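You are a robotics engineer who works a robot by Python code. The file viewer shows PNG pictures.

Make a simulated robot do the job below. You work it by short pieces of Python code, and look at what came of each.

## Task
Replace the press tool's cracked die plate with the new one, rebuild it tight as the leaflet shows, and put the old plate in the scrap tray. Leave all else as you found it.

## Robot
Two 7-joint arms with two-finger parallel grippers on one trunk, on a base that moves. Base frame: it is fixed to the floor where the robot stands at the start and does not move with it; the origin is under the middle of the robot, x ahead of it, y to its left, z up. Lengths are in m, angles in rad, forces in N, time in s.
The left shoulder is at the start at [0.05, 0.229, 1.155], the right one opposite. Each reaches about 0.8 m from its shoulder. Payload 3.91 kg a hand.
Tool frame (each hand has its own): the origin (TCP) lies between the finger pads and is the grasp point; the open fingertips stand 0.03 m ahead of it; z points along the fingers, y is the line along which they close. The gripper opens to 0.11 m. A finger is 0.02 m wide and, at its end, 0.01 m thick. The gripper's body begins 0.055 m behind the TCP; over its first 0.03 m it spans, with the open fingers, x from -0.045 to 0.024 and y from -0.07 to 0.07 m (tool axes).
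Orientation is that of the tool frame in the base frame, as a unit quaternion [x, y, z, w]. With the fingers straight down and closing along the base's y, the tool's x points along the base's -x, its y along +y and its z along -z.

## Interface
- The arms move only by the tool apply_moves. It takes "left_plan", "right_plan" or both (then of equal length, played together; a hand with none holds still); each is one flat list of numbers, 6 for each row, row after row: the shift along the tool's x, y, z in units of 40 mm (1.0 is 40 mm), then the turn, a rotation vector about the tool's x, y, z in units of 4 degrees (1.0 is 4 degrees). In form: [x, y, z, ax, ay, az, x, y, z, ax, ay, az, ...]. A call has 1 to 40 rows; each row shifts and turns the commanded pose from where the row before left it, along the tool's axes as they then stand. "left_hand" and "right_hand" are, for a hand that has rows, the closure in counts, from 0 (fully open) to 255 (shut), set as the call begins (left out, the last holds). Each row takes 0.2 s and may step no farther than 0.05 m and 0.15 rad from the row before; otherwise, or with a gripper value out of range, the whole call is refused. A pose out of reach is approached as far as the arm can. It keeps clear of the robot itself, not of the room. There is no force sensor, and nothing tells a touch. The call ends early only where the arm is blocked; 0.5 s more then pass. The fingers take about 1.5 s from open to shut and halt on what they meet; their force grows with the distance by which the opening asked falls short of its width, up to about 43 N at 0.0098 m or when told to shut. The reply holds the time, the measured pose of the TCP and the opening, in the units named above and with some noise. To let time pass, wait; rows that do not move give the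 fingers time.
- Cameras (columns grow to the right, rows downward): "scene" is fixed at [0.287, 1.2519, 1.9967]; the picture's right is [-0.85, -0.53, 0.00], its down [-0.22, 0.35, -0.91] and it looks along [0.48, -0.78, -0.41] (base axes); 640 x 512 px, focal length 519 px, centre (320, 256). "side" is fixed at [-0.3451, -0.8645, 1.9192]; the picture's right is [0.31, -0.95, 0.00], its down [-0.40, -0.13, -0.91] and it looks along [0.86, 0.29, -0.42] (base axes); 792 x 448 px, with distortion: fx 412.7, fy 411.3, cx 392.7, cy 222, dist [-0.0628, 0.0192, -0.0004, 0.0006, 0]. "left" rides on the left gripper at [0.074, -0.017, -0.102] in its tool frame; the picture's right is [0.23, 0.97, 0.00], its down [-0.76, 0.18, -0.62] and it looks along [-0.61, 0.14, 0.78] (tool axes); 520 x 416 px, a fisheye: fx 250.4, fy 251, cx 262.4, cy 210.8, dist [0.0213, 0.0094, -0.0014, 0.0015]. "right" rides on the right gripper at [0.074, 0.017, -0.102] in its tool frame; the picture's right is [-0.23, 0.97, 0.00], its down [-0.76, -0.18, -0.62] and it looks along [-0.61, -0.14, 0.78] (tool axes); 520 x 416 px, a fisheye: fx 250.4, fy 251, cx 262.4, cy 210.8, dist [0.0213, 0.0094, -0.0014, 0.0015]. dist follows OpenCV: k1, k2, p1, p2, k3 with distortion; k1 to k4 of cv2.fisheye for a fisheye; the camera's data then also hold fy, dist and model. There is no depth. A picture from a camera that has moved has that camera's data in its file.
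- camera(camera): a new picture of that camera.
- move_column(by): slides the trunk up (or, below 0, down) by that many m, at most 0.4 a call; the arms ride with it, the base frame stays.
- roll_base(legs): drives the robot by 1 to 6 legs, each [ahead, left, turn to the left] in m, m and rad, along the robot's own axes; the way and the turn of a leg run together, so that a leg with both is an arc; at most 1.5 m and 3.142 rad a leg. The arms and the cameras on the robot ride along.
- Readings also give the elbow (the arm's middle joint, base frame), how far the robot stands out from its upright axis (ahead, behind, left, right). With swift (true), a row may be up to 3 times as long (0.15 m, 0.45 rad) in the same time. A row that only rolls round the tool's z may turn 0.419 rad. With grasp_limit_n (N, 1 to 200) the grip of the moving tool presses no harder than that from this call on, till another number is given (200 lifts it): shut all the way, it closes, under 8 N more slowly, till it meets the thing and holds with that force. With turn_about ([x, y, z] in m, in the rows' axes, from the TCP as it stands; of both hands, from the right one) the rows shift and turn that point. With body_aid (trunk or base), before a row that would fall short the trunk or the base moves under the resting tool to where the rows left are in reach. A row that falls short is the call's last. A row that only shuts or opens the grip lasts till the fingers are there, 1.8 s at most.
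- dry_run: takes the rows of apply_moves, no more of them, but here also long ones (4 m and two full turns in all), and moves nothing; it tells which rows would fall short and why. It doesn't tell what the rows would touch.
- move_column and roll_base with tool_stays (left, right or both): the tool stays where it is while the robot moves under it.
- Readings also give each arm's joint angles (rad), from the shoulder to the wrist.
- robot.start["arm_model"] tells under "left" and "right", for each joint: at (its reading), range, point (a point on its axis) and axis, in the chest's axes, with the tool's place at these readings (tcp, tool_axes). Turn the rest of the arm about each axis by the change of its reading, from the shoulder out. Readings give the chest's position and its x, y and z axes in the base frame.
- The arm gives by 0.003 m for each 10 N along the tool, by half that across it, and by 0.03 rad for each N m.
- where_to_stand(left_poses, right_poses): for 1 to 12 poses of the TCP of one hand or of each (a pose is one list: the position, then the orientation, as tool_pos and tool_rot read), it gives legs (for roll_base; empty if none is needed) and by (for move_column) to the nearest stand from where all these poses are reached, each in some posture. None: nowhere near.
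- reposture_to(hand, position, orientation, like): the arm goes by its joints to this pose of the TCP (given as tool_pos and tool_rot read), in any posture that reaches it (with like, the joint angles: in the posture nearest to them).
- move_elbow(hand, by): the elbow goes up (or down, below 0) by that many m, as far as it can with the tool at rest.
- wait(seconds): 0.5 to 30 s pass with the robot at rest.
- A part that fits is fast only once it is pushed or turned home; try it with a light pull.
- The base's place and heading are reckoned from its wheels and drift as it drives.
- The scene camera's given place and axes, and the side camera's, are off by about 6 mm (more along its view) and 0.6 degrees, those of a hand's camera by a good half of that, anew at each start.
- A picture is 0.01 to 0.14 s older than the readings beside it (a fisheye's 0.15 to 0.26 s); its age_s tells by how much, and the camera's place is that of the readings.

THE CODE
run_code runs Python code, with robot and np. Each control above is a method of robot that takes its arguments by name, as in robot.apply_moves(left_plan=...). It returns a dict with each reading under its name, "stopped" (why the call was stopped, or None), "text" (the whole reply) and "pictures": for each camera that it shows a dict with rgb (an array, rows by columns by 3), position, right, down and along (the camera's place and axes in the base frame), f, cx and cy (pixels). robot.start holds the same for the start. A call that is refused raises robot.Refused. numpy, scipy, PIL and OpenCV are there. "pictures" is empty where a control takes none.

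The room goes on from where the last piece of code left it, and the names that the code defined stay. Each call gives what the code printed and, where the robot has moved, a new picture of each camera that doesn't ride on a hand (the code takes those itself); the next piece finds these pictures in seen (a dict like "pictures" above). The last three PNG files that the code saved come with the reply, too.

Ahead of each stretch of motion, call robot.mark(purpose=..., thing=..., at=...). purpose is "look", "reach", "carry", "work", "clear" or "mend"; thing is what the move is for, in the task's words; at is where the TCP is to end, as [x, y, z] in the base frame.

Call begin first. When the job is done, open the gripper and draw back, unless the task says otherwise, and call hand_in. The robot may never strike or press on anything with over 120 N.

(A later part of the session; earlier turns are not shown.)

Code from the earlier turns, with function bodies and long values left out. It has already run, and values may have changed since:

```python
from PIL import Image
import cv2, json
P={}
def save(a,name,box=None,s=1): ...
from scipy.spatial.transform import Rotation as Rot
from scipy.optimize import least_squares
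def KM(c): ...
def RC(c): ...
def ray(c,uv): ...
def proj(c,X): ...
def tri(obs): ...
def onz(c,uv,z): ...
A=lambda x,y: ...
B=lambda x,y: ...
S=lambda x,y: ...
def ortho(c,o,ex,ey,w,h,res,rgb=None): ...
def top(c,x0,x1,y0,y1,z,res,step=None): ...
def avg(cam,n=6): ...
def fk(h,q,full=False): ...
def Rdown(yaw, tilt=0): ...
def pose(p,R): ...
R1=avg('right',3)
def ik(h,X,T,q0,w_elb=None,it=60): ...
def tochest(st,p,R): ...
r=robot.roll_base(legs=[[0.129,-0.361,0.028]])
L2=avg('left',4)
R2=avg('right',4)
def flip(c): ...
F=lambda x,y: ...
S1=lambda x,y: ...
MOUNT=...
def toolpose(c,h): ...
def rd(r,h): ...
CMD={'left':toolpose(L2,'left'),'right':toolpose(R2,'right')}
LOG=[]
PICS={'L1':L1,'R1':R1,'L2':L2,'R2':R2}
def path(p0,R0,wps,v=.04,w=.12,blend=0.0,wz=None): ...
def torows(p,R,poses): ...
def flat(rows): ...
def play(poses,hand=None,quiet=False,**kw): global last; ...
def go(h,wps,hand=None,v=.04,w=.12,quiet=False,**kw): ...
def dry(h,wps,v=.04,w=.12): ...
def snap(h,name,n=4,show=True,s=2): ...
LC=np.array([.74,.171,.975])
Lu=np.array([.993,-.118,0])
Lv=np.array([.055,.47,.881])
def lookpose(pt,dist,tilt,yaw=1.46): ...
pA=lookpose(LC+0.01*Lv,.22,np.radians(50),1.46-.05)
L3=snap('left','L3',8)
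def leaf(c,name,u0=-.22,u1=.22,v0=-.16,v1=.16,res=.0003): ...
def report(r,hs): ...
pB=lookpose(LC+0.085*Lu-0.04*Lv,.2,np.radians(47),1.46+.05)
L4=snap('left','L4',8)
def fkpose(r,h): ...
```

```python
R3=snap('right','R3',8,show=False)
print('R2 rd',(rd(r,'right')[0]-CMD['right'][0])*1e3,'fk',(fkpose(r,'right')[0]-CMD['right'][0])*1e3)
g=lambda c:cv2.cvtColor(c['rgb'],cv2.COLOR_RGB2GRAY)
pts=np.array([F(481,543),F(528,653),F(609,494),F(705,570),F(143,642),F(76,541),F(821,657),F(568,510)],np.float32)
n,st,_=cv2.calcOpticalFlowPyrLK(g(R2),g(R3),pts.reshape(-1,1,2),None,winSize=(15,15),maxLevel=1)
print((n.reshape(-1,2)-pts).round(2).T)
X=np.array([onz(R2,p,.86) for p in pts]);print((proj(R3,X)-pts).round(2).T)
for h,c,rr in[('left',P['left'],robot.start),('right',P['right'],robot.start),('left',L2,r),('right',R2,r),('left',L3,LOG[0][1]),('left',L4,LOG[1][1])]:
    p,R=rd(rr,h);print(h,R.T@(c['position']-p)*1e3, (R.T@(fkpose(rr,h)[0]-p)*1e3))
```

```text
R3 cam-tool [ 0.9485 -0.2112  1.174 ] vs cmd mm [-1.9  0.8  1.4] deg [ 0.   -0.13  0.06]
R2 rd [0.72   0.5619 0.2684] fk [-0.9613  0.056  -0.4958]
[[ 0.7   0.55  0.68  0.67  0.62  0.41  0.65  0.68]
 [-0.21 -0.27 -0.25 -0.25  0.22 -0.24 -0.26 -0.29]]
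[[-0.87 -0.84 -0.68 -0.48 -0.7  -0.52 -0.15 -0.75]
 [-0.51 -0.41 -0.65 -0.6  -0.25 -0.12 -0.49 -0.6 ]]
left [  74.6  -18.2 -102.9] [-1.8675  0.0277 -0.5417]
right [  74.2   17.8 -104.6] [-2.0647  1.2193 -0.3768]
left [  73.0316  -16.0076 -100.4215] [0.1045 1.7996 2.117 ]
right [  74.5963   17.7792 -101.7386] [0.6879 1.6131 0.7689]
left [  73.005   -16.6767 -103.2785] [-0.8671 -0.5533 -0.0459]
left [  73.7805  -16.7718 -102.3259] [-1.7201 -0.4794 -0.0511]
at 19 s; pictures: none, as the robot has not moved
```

```python
wps=[([.72,-.04,1.085],Rdown(2.15,np.radians(20))),([.648,-.16,1.075],Rdown(np.pi-.09))]
robot.mark(purpose="reach",thing="press tool's top unit",at=[.648,-.16,1.075])
rr=robot.dry_run(left_plan=flat(torows(*CMD['left'],path(*CMD['left'],wps))));print(rr['text'])
go('left',wps)
L5=snap('left','L5',8)
R4=snap('right','R4',8)
```

```text
every row is in reach
left t 22.6 pos [ 0.6457 -0.1597  1.0752] err mm [-2.3  0.3  0.2] deg [ 0.1  -0.23 -0.23] open 0.1101 q [ 1.34  0.62 -1.35  2.04 -1.71  1.72 -0.17] chest z 1.2792
L5 cam-tool [ 0.6467 -0.1608  1.0759] vs cmd mm [-1.3 -0.8  0.9] deg [ 0.12 -0.37 -0.22]
R4 cam-tool [ 0.9485 -0.2112  1.1741] vs cmd mm [-1.9  0.8  1.5] deg [ 0.   -0.12  0.05]
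at 23 s; pictures: scene, side, L5.png, R4.png
```

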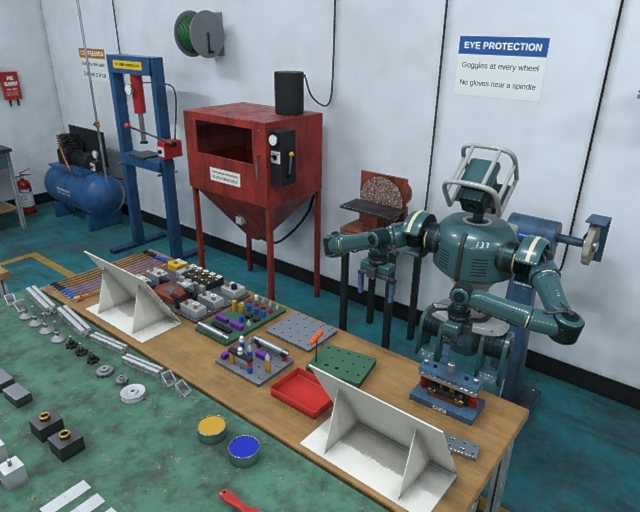

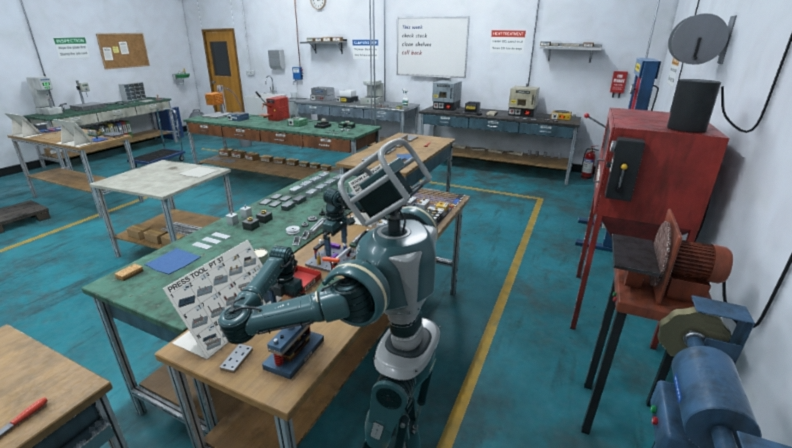

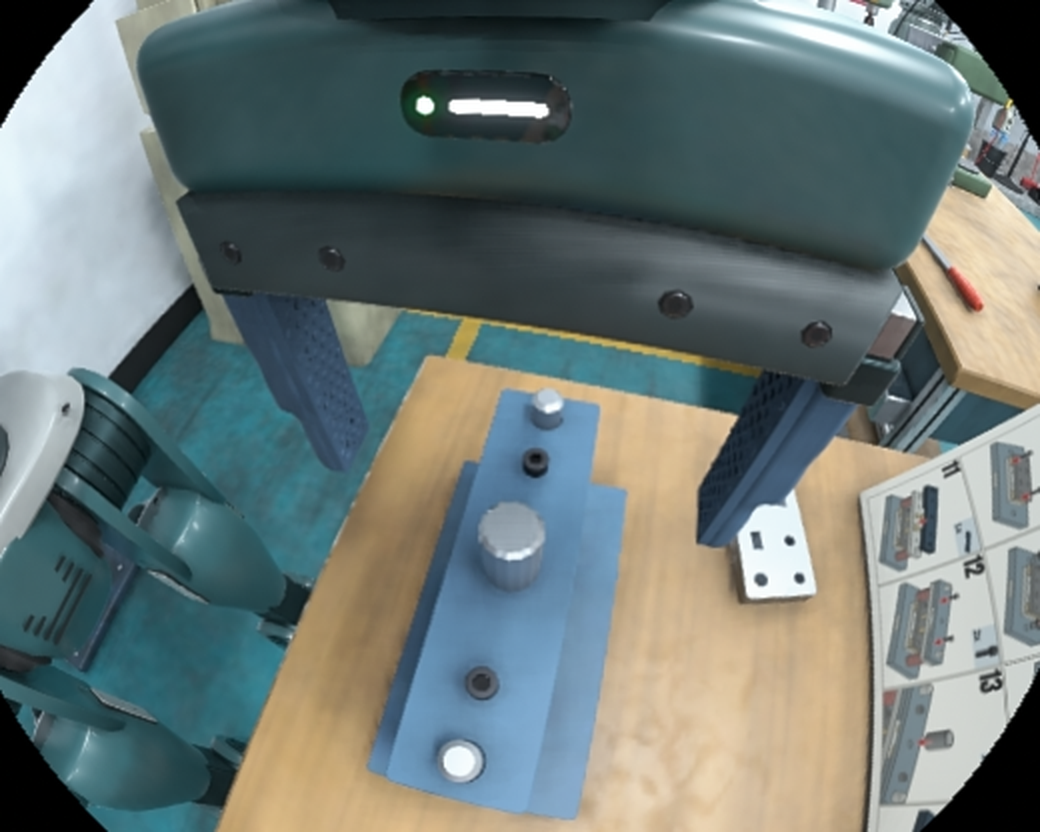

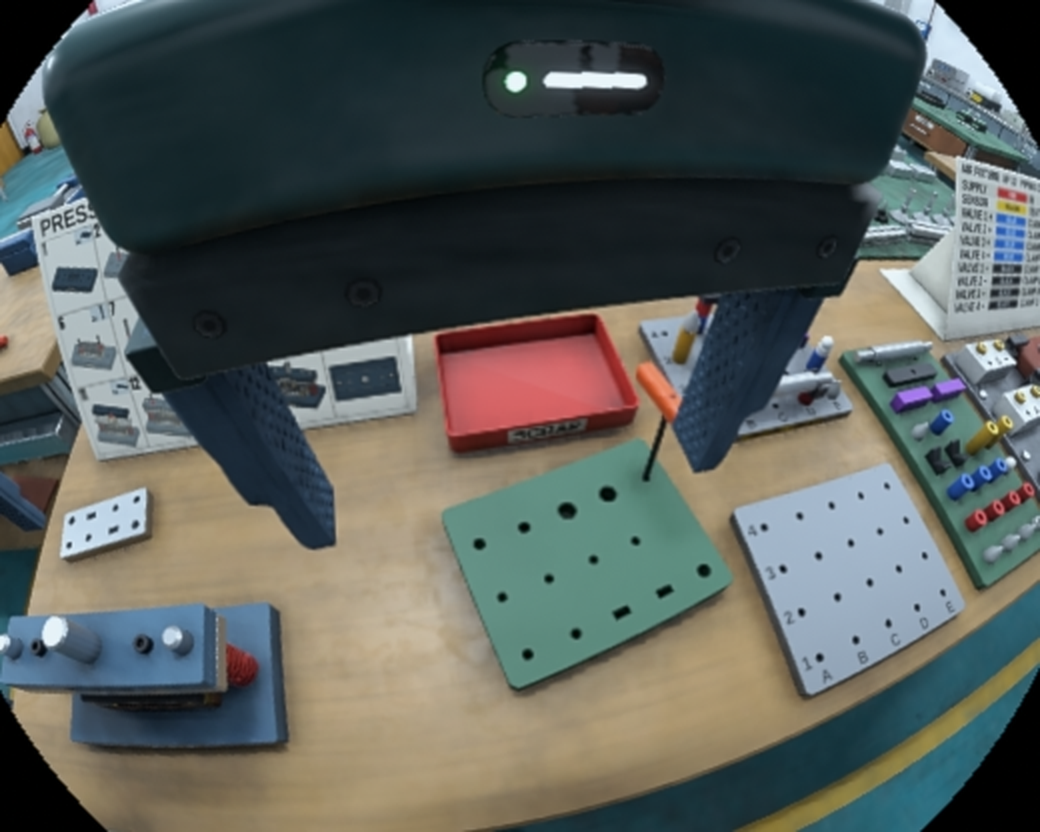

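```python
def zoom(c,box,s,name=None,marks=None,lines=None,gain=1.0,gamma=1.0):
    """box in flipped 1x pixels"""
    a=flip(c) if c.get('model')=='fisheye' else c['rgb']
    if gain!=1 or gamma!=1: a=(np.clip((a/255.*gain),0,1)**gamma*255).astype(np.uint8)
    x0,y0,x1,y1=box
    im=np.array(Image.fromarray(a).crop(box).resize(((x1-x0)*s,(y1-y0)*s),Image.BICUBIC))
    tf=lambda uv:((np.atleast_2d(fl(uv) if c.get('model')=='fisheye' else uv)-[x0,y0]+.5)*s-.5)
    for x in range((x0+9)//10*10,x1,10):
        u=int((x-x0+.5)*s);cv2.line(im,(u,0),(u,8),(255,255,0),1);cv2.putText(im,str(x),(u-10,20),0,.35,(255,255,0),1)
    for y in range((y0+9)//10*10,y1,10):
        v=int((y-y0+.5)*s);cv2.line(im,(0,v),(8,v),(255,255,0),1);cv2.putText(im,str(y),(10,v+3),0,.35,(255,255,0),1)
    for uv,col in (marks or []):
        for p in tf(uv):
            if np.all(np.abs(p)<5000): cv2.circle(im,(int(round(p[0]*16)),int(round(p[1]*16))),16,col,-1,cv2.LINE_AA,4)
    for uv,col in (lines or []):
        cv2.polylines(im,[np.round(tf(uv)*16).astype(np.int32)],False,col,1,cv2.LINE_AA,4)
    if name: Image.fromarray(im).save(name)
    return im
def fl(uv): return np.array([519.,415.])-np.array(uv,float)
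zoom(L5,(170,180,420,416),5,'a.png');zoom(L2,(170,200,390,400),6,'b.png');zoom(R4,(0,230,160,390),7,'c.png')
```

```text
at 23 s; pictures: a.png, b.png, c.png
```

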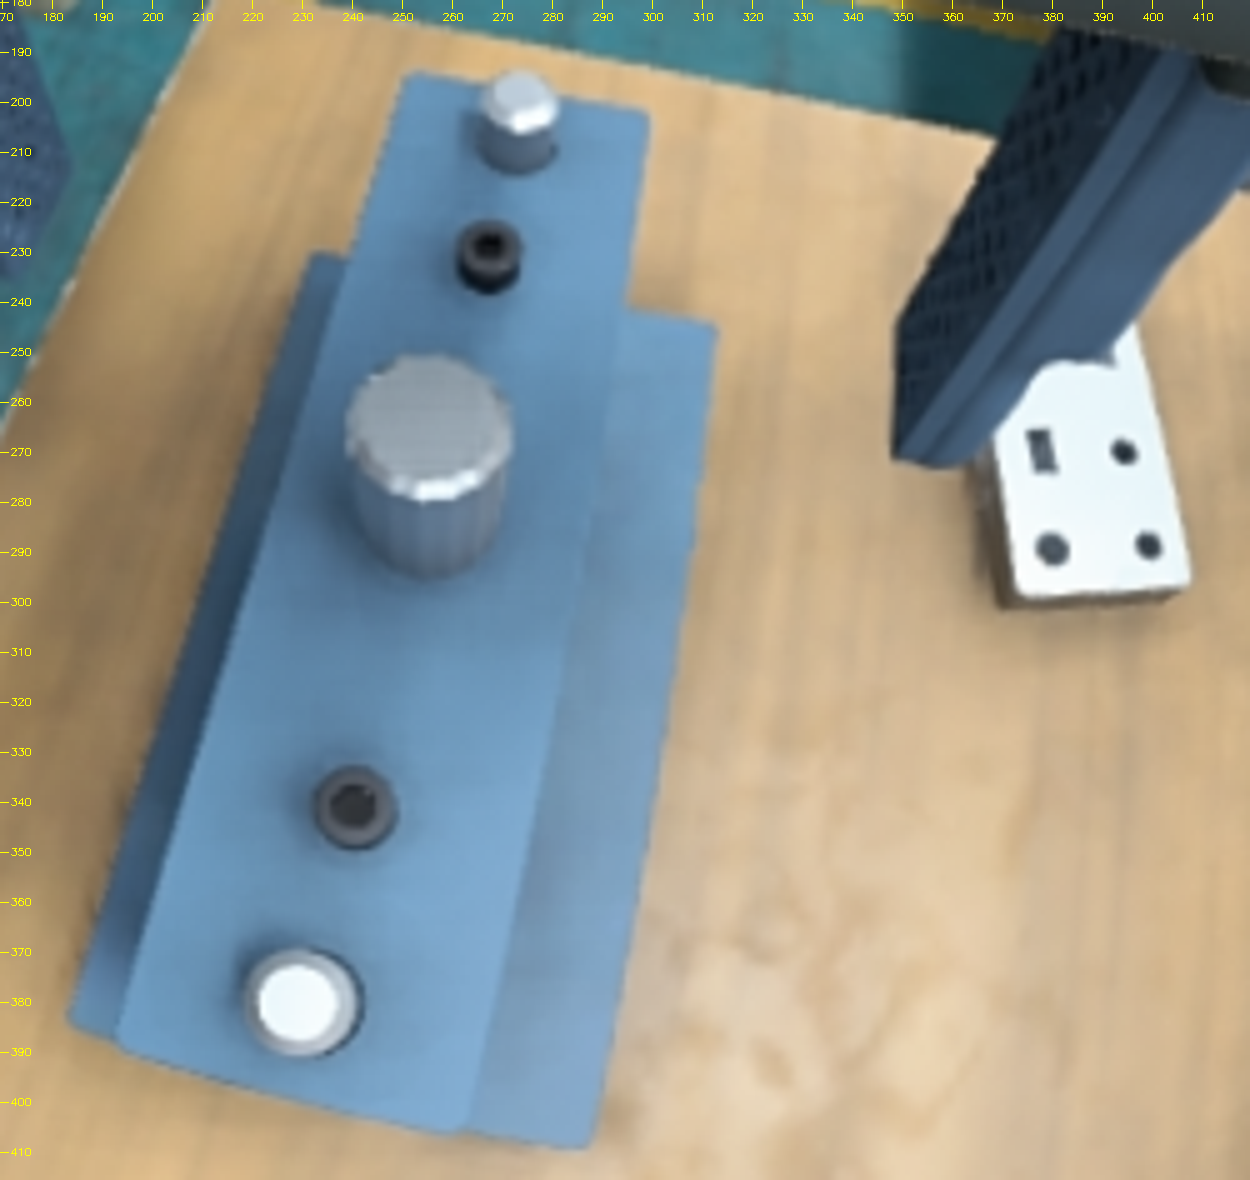

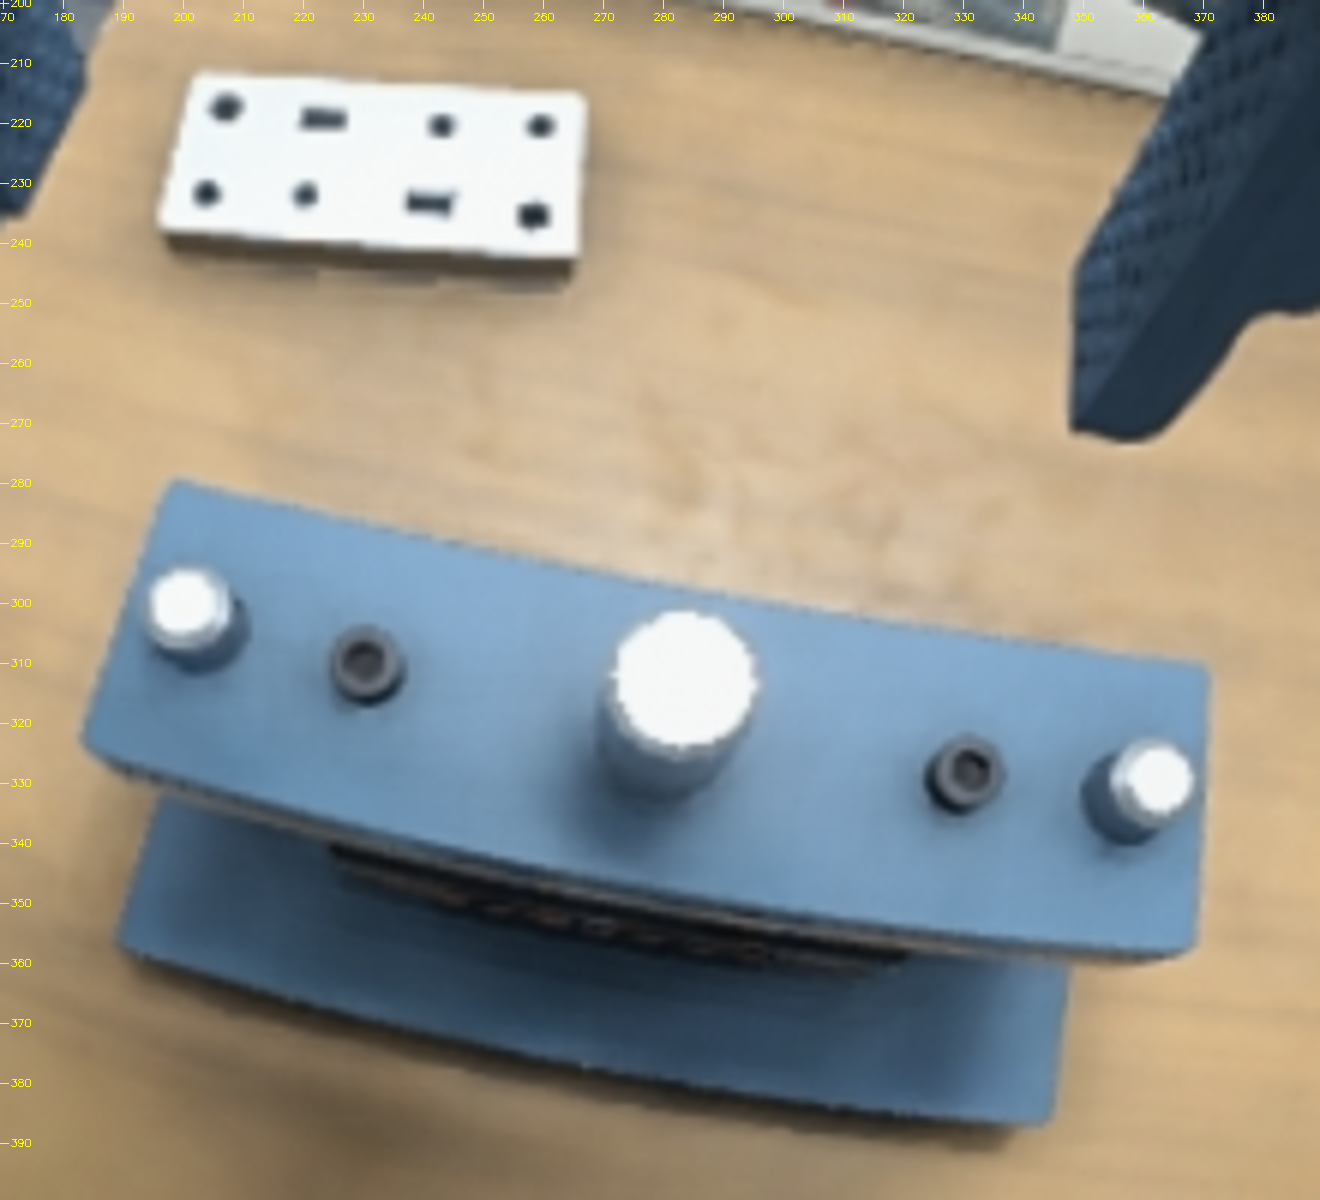

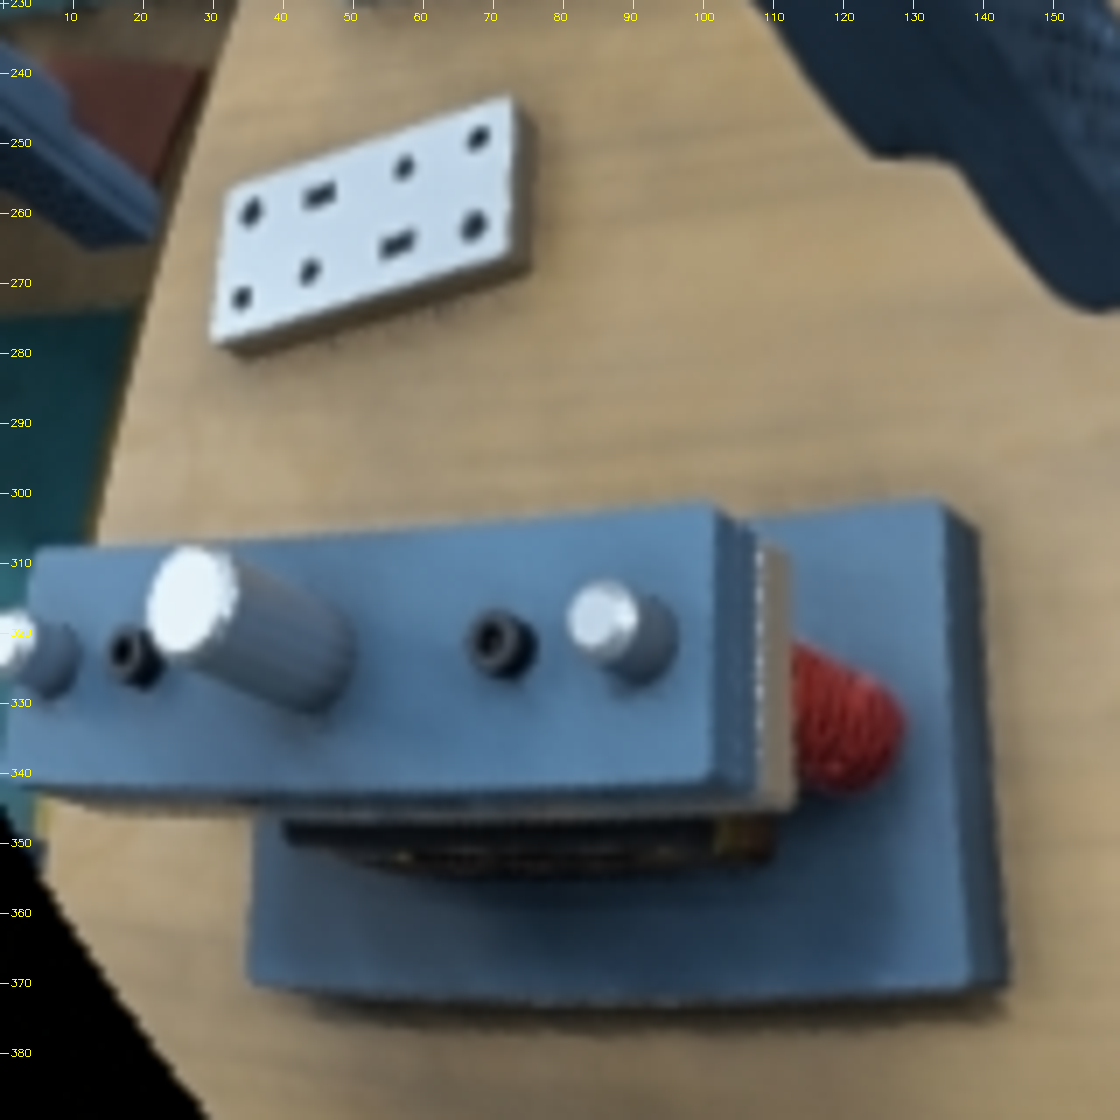

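```python
PICS['L1']['h']='left';PICS['R1']['h']='right'
def Z(box,s): return lambda x,y:fl(((x+.5)/s-.5+box[0],(y+.5)/s-.5+box[1]))
OBS=[]
def add(v,f,d,sig=.5):
    for k,xy in d.items(): OBS.append((v,k,np.array(f(*xy)),sig))
add('L5',Z((170,180),5),{'pilL':(519,95),'scrL':(489,246),'shank':(429,421),'scrR':(352,805),'pilR':(297,1002),'tFL':(403,70),'tBL':(651,113),'tFR':(114,1047),'tBR':(464,1135),'bFL':(311,251),'bBL':(719,324),'bFR':(66,1022),'bBR':(591,1151),'nRectR':(1042,451),'nRndR':(1124,451),'nDowR':(1052,549),'nScrR':(1148,545)})
add('L2',Z((170,200),6),{'pilL':(186,603),'scrL':(365,661),'shank':(685,680),'scrR':(968,770),'pilR':(1159,779),'tBL':(172,478),'tBR':(1211,664),'tFL':(80,744),'tFR':(1196,949),'bFL':(117,945),'bFR':(1052,1124),'nDowL':(226,107),'nRectL':(323,119),'nRndR':(441,125),'nScrR':(541,125),'nScrL':(206,193),'nRndL':(305,195),'nRectR':(430,203),'nDowR':(533,215)})
add('R4',Z((0,230),7),{'scrL':(127,652),'shank':(188,600),'scrR':(494,641),'pilR':(600,617),'tBR':(716,504),'tFR':(712,777),'tBL':(36,547),'bBR':(943,498),'bFR':(970,987),'bFL':(247,984),'nDowL':(251,211),'nRectL':(319,195),'nRndR':(404,167),'nScrR':(478,137),'nScrL':(241,298),'nRndL':(310,271),'nRectR':(397,244),'nDowR':(474,226)})
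add('R1',Z((140,160),6),{'pilL':(380,345),'scrL':(513,340),'shank':(726,209),'scrR':(926,251),'pilR':(1041,203),'tBL':(317,314),'tBR':(1044,160),'tFL':(348,489),'tFR':(1124,311),'bFL':(404,765),'bFR':(1117,571),'nDowL':(179,191),'nRectL':(258,171),'nRndR':(349,141),'nScrR':(423,115),'nScrL':(194,252),'nRndL':(270,222),'nRectR':(365,193),'nDowR':(446,171)})
def blob(c,uv,r=5):
    g=cv2.cvtColor(c['rgb'],cv2.COLOR_RGB2GRAY).astype(float);uv=np.array(uv,float)
    for it in range(3):
        x,y=np.round(uv).astype(int);yy,xx=np.mgrid[y-r:y+r+1,x-r:x+r+1];w=g[np.clip(yy,0,g.shape[0]-1),np.clip(xx,0,g.shape[1]-1)]
        d=np.hypot(xx-uv[0],yy-uv[1]);bg=np.median(w[(d>r-1.2)&(d<=r+.5)]);lo=w[d<=r].min()
        m=np.clip((bg-w)/(bg-lo)*1.5-.25,0,1)*(d<=r);uv=np.array([(m*xx).sum(),(m*yy).sum()])/m.sum()
    return uv
rk={'r00':(479,544),'r01':(524,527),'r02':(567,511),'r03':(608,494),'r10':(502,597),'r11':(549,579),'r12':(593,560),'r13':(635,541),'r20':(527,654),'r21':(576,634),'r22':(621,612),'r23':(665,592),'r24':(704,571)}
add('R4',lambda x,y:blob(R4,F(x,y),7),rk,.3)
add('L2',lambda x,y:blob(L2,F(x,y),5),{'r00':(901,609),'r01':(934,604),'r02':(963,599),'r03':(990,593),'r10':(914,666),'r11':(947,658),'r12':(977,651),'r13':(1004,643),'r20':(925,726),'r21':(959,715),'r22':(990,706)},.4)
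PR=dict(px=.648,py=-.16,pa=-.09,pil=.085,zp=.98,sx=.055,zs=.975,zk=1.0,tx=.1,ty=.025,zt=.965,bx=.11,by=.06,zb=.86,
 nx=.56,ny=.02,na=0,zn=.855,hx=.048,hy=.014,rx=.018,ry=.012,ox=.018,oy=.012,kx=1.04,ky=-.15,ka=.05,zr=.865,kdx=.04,kdy=.05)
PRI={}
for h in 'lr':
    for i in range(6): PR['m%s%d'%(h,i)]=0;PRI['m%s%d'%(h,i)]=(0,.002 if i<3 else .0045)
for i in range(3): PR['od%d'%i]=0;PRI['od%d'%i]=(0,.01)
def rz(a): return Rot.from_euler('z',a).as_matrix()
def pf(p,x,y,z): return np.array([p['px'],p['py'],0])+rz(p['pa'])@[x,y,z]
def feat(p,k):
    if k[0]=='r' and k[1].isdigit(): return np.array([p['kx'],p['ky'],p['zr']])+rz(p['ka'])@[(int(k[2])-2)*p['kdx'],(1-int(k[1]))*p['kdy'],0]
    if k in FEAT: return FEAT[k](p)
    s=-1 if k[-1]=='L' else 1
    if k[0]=='n':
        l={'Dow':(p['hx'],-p['hy']),'Scr':(p['hx'],p['hy']),'Rect':(p['rx'],-p['ry']),'Rnd':(p['ox'],p['oy'])}[k[1:-1]]
        return np.array([p['nx'],p['ny'],p['zn']])+rz(p['na'])@[s*l[0],s*l[1],0]
    if k=='shank': return pf(p,0,0,p['zk'])
    if k[:3]=='pil': return pf(p,s*p['pil'],0,p['zp'])
    if k[:3]=='scr': return pf(p,s*p['sx'],0,p['zs'])
    t=1 if k[1]=='B' else -1
    return pf(p,s*p[k[0]+'x'],t*p[k[0]+'y'],p['z'+k[0]])
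FEAT={}
def mount(p,h):
    t,Rm=MOUNT[h];m=np.array([p['m%s%d'%(h[0],i)] for i in range(6)])
    return t+m[:3],Rot.from_rotvec(m[3:]).as_matrix()@Rm
def mkcam(c,X,R,p):
    t,Rm=mount(p,c['h']);Rc=R@Rm;d=dict(c);d.update(position=X+R@t,right=Rc[:,0],down=Rc[:,1],along=Rc[:,2]);return d
def vpose(p,v):
    c=PICS[v]
    if 'tp' not in c: c['tp']=toolpose(c,c['h'])
    X,R=c['tp'];e=np.array([p.get('%s_%d'%(v,i),0) for i in range(6)])
    X=X+e[:3];R=Rot.from_rotvec(e[3:]).as_matrix()@R
    if v in('R1','L1'):
        o=np.array([.33,-.63,0]);X=o+rz(p['od2'])@(X-o)+[p['od0'],p['od1'],0];R=rz(p['od2'])@R
    return X,R
def cam(v,p=None):
    p=p or PR;return mkcam(PICS[v],*vpose(p,v),p)
def addview(v):
    for i in range(6):
        if '%s_%d'%(v,i) not in PR: PR['%s_%d'%(v,i)]=0;PRI['%s_%d'%(v,i)]=(0,.0009 if i<3 else .0025)
def BA(free=None,obs=None,show=True):
    obs=obs or OBS
    vs=sorted({o[0] for o in obs})
    for v in vs: addview(v)
    keys=free or list(PR)
    by={v:[o for o in obs if o[0]==v] for v in vs}
    def f(x):
        p=dict(PR);p.update(zip(keys,x));out=[];fc={}
        for v in vs:
            for o in by[v]:
                if o[1] not in fc: fc[o[1]]=feat(p,o[1])
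            out.append(((proj(cam(v,p),np.array([fc[o[1]] for o in by[v]]))-np.array([o[2] for o in by[v]]))/np.array([o[3] for o in by[v]])[:,None]).ravel())
        out.append([(p[k]-PRI[k][0])/PRI[k][1] for k in keys if k in PRI]);return np.concatenate(out)
    s=least_squares(f,[PR[k] for k in keys],x_scale=.001,loss='soft_l1',f_scale=2,max_nfev=30)
    PR.update(zip(keys,map(float,s.x)));sd_=np.sqrt(np.diag(np.linalg.pinv(s.jac.T@s.jac)))
    if show:
        print(' '.join('%s=%.1f(%.1f)'%(k,PR[k]*1e3,e*1e3) for k,e in zip(keys,sd_) if '_' not in k))
        for v in vs:
            e=np.array([proj(cam(v),feat(PR,o[1]))-o[2] for o in by[v]]);n=np.linalg.norm(e,axis=1)
            print(v,'rms %.2f'%np.sqrt((n**2).mean()),'worst',by[v][n.argmax()][1],n.max().round(2),'corr',np.round([PR['%s_%d'%(v,i)]*1e3 for i in range(6)],1))
BA()
```

```text
px=649.2(0.9) py=-163.6(0.9) pa=-93.2(3.9) pil=84.7(0.7) zp=987.7(2.6) sx=53.2(0.5) zs=978.9(2.6) zk=1011.2(2.5) tx=100.2(0.8) ty=27.2(0.3) zt=971.3(2.7) bx=108.3(0.9) by=59.3(0.5) zb=876.6(3.3) nx=558.1(1.6) ny=17.0(1.9) na=47.1(7.4) zn=869.1(3.6) hx=48.3(0.5) hy=15.8(0.3) rx=17.9(0.4) ry=13.8(0.5) ox=18.6(0.4) oy=13.7(0.5) kx=1040.0(2.9) ky=-158.2(1.6) ka=67.0(4.1) zr=875.4(3.6) kdx=41.7(0.4) kdy=51.6(0.5) ml0=5.8(1.1) ml1=1.2(0.9) ml2=-1.5(1.7) ml3=-1.4(2.1) ml4=-7.6(2.9) ml5=3.3(3.7) mr0=-0.0(1.5) mr1=0.3(1.8) mr2=1.6(1.7) mr3=5.1(2.5) mr4=-0.4(2.7) mr5=-3.9(3.7) od0=1.6(3.1) od1=-0.4(2.4) od2=-2.7(4.1)
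L2 rms 0.23 worst shank 0.49 corr [-0.4 -0.1 -0.1 -1.6  0.2  3.7]
L5 rms 0.41 worst tFL 0.85 corr [ 0.5  0.1  0.4  0.2  5.4 -7.4]
R1 rms 0.33 worst bFR 0.9 corr [ 0.  -0.   0.4  0.2  0.3 -0.1]
R4 rms 0.23 worst tBL 0.66 corr [-0.1  0.  -0.8 -0.  -1.9  1.2]
at 23 s; pictures: none, as the robot has not moved
```

```python
def toolcam(c,p=None):
    p=p or PR;return mkcam(c,np.zeros(3),np.eye(3),p)
P0=dict(PR);P0.update({'m%s%d'%(h,i):0 for h in 'lr' for i in range(6)})
def fingl(c,op,p):
    tc=toolcam(c,p);out=[]
    for s in(-1,1):
        pts=np.array([[.01,s*op/2,-.05],[.01,s*op/2,.03],[-.01,s*op/2,.03],[-.01,s*op/2,-.05]])
        q=np.concatenate([np.linspace(pts[i],pts[i+1],12) for i in range(3)]);out.append(proj(tc,q))
        out.append(proj(tc,np.linspace([.01,s*op/2,.03],[.01,s*(op/2+.01),.03],3)))
    return out
for c,n in((L4,'a.png'),(R1,'b.png')):
    zoom(c,(70,100,470,290),3,n,lines=[(l,(255,0,0)) for l in fingl(c,.11,P0)]+[(l,(0,255,0)) for l in fingl(c,.11,PR)],gamma=.7)
ims=[zoom(c,b,8,gamma=.7) for c,b in((L4,(130,180,200,250)),(L4,(335,215,405,285)),(R4,(110,215,180,285)),(R1,(320,180,390,250)))]
Image.fromarray(np.vstack([np.hstack(ims[:2]),np.hstack(ims[2:])])).save('c.png')
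```

```text
at 23 s; pictures: a.png, b.png, c.png
```

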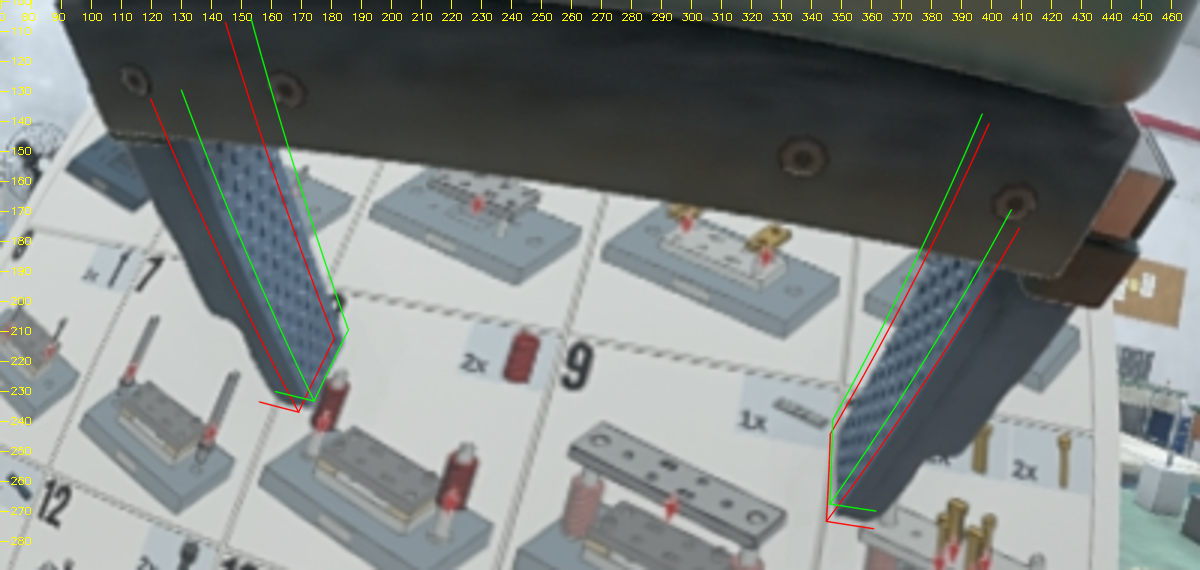

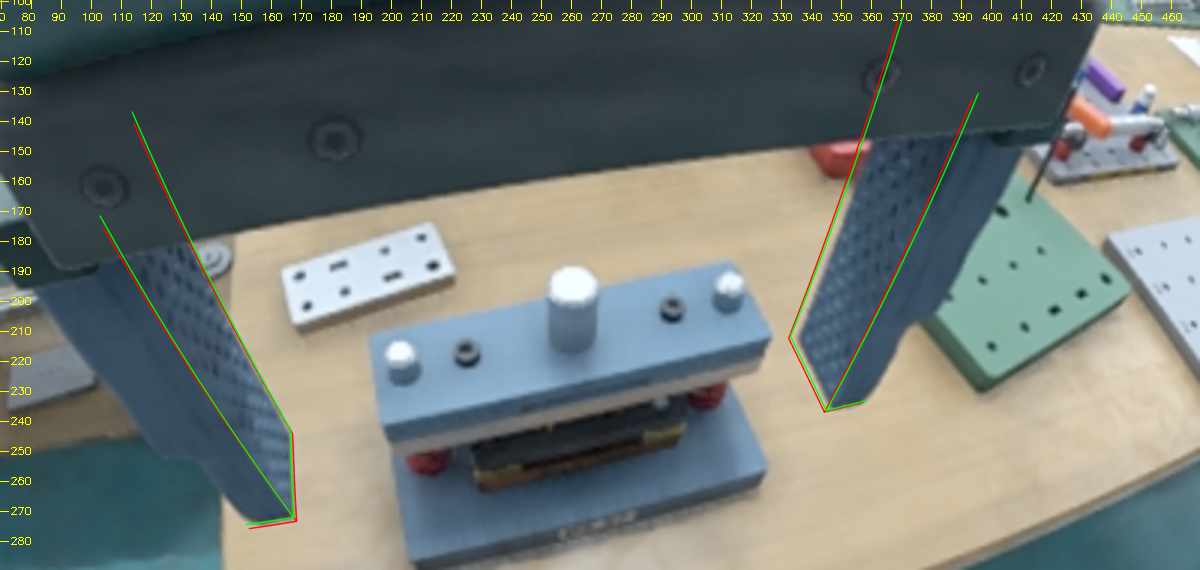

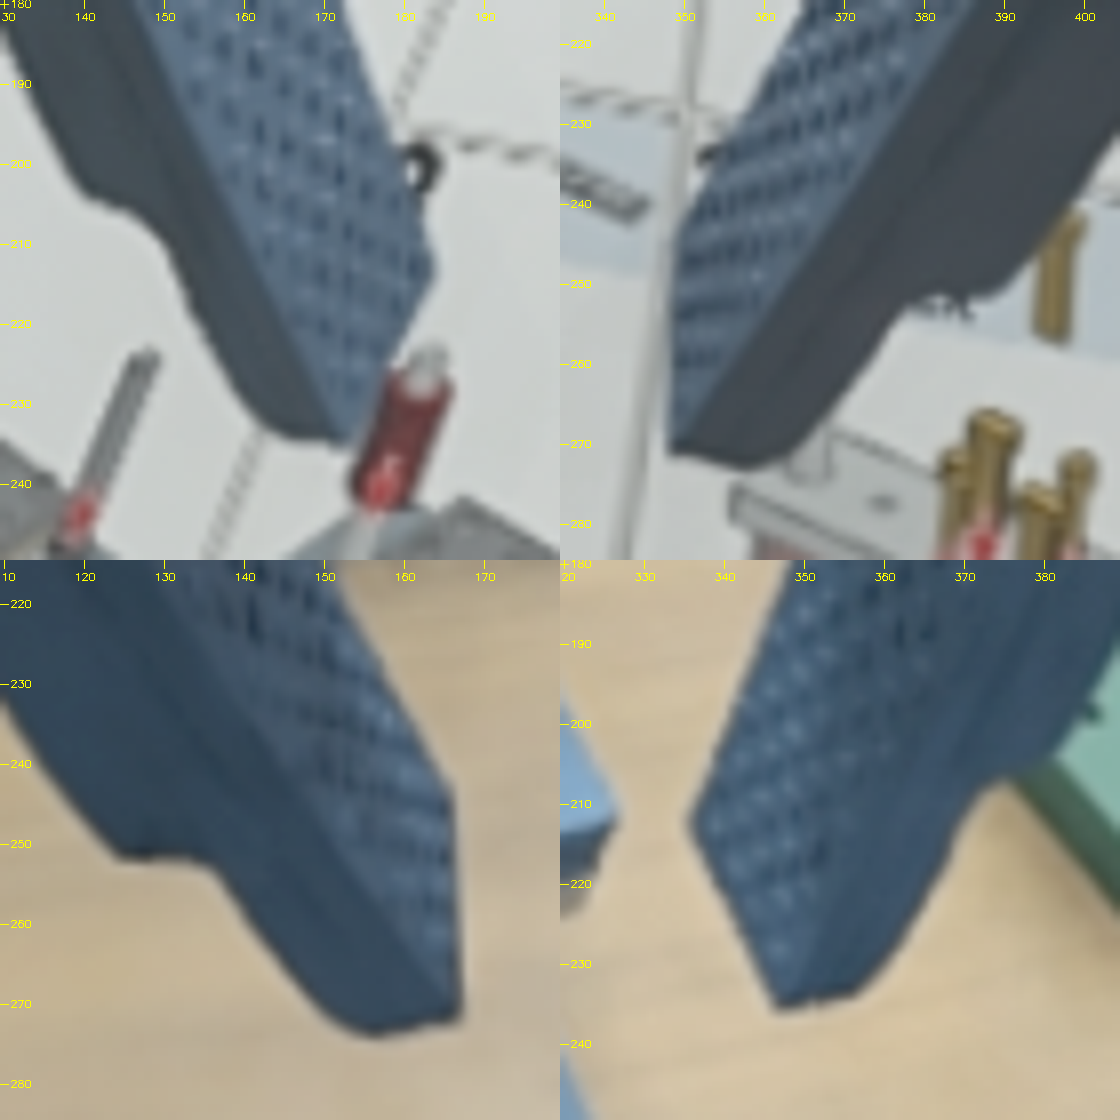

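```python
GOBS={'left':{'n+':(172.5,235.8),'f+':(183.9,212.7),'n-':(348.1,271.2),'f-':(349.1,243.9)},'right':{'n+':(167.4,272.2),'f+':(166.2,244.2),'n-':(346.8,235.8),'f-':(335.8,212.3)}}
GOBS={h:{k:fl(v) for k,v in d.items()} for h,d in GOBS.items()}
z3=Z((70,100),3)
for h,c,l in(('left',L4,[(135,80),(288,90),(803,158),(1015,203)]),('right',R1,[(103,187),(335,140),(880,76),(1031,72)])):
    for k,xy in zip(('s2+','s1+','s1-','s2-'),l): GOBS[h][k]=z3(*xy)
PR.update(fw=.0095,fz=.03,fy=.055,gsx=.02,gsz=-.06,gs1=.025,gs2=.05);PRI.update(fw=(.0095,.001),fz=(.03,.0006),fy=(.055,.0004))
def gfeat(p,k):
    s=1 if k[-1]=='+' else -1
    if k[0]=='s': return np.array([p['gsx'],s*p['gs'+k[1]],p['gsz']])
    return np.array([p['fw']*(1 if k[0]=='n' else -1),s*p['fy'],p['fz']])
def addview(v):
    for i in range(6):
        if '%s_%d'%(v,i) not in PR: PR['%s_%d'%(v,i)]=0
        PRI['%s_%d'%(v,i)]=(0,.001 if i<3 else .004)
def BA(free=None,obs=None,show=True,grip=True):
    obs=obs or OBS
    vs=sorted({o[0] for o in obs})
    for v in vs: addview(v)
    keys=free or list(PR)
    by={v:[o for o in obs if o[0]==v] for v in vs}
    def gres(p,h): return proj(toolcam(PICS['L2' if h=='left' else 'R2'],p),np.array([gfeat(p,k) for k in GOBS[h]]))-np.array(list(GOBS[h].values()))
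    def f(x):
        p=dict(PR);p.update(zip(keys,x));out=[];fc={}
        for v in vs:
            for o in by[v]:
                if o[1] not in fc: fc[o[1]]=feat(p,o[1])
            out.append(((proj(cam(v,p),np.array([fc[o[1]] for o in by[v]]))-np.array([o[2] for o in by[v]]))/np.array([o[3] for o in by[v]])[:,None]).ravel())
        if grip:
            for h in GOBS: out.append(gres(p,h).ravel()/.4)
        out.append([(p[k]-PRI[k][0])/PRI[k][1] for k in keys if k in PRI]);return np.concatenate(out)
    s=least_squares(f,[PR[k] for k in keys],x_scale=.001,loss='soft_l1',f_scale=2,max_nfev=30)
    PR.update(zip(keys,map(float,s.x)));sd_=np.sqrt(np.diag(np.linalg.pinv(s.jac.T@s.jac)))
    if show:
        print(' '.join('%s=%.1f(%.1f)'%(k,PR[k]*1e3,e*1e3) for k,e in zip(keys,sd_) if '_' not in k))
        for v in vs:
            e=np.array([proj(cam(v),feat(PR,o[1]))-o[2] for o in by[v]]);n=np.linalg.norm(e,axis=1)
            print(v,'rms %.2f'%np.sqrt((n**2).mean()),'worst',by[v][n.argmax()][1],n.max().round(2),'corr',np.round([PR['%s_%d'%(v,i)]*1e3 for i in range(6)],1))
        if grip:
            for h in GOBS: print(h,np.linalg.norm(gres(PR,h),axis=1).round(1))
BA()
```

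```text
px=648.2(1.0) py=-162.8(0.9) pa=-92.4(2.9) pil=84.7(0.5) zp=987.8(1.8) sx=53.2(0.4) zs=979.0(1.9) zk=1011.2(1.7) tx=100.1(0.6) ty=27.2(0.2) zt=971.4(1.8) bx=108.2(0.6) by=59.2(0.4) zb=876.9(2.3) nx=556.8(1.7) ny=17.5(1.8) na=48.4(6.9) zn=869.2(2.7) hx=48.3(0.4) hy=15.8(0.3) rx=17.9(0.4) ry=13.7(0.5) ox=18.6(0.4) oy=13.8(0.5) kx=1038.7(1.7) ky=-157.0(1.3) ka=68.4(3.2) zr=875.2(2.6) kdx=41.7(0.3) kdy=51.5(0.4) ml0=2.8(0.6) ml1=1.4(0.3) ml2=-1.8(1.0) ml3=-2.3(1.5) ml4=-4.8(2.6) ml5=1.3(1.8) mr0=-0.6(0.6) mr1=0.8(0.4) mr2=2.0(1.0) mr3=4.3(1.7) mr4=-1.2(2.5) mr5=-5.2(1.9) od0=1.6(2.6) od1=-0.4(2.3) od2=-2.3(4.9) fw=9.5(0.1) fz=30.0(0.6) fy=55.7(0.4) gsx=22.9(0.7) gsz=-63.0(0.9) gs1=25.1(0.3) gs2=45.9(0.6)
L2 rms 0.21 worst tBR 0.45 corr [-1.  -1.7 -0.1 -0.7  0.2  3.1]
L5 rms 0.37 worst tFL 0.85 corr [ 2.3  1.1  0.2  1.2  9.3 -9.1]
R1 rms 0.33 worst bFR 0.92 corr [ 0.  -0.   0.6 -0.7  0.2 -0.3]
R4 rms 0.23 worst tBL 0.61 corr [-0.6  0.4 -0.7 -0.7 -2.1  1.2]
left [0.3 0.1 0.3 0.4 0.3 0.2 0.1 0.3]
right [0.4 0.3 0.4 0.2 0.4 0.  0.1 0.5]
at 23 s; pictures: none, as the robot has not moved
```

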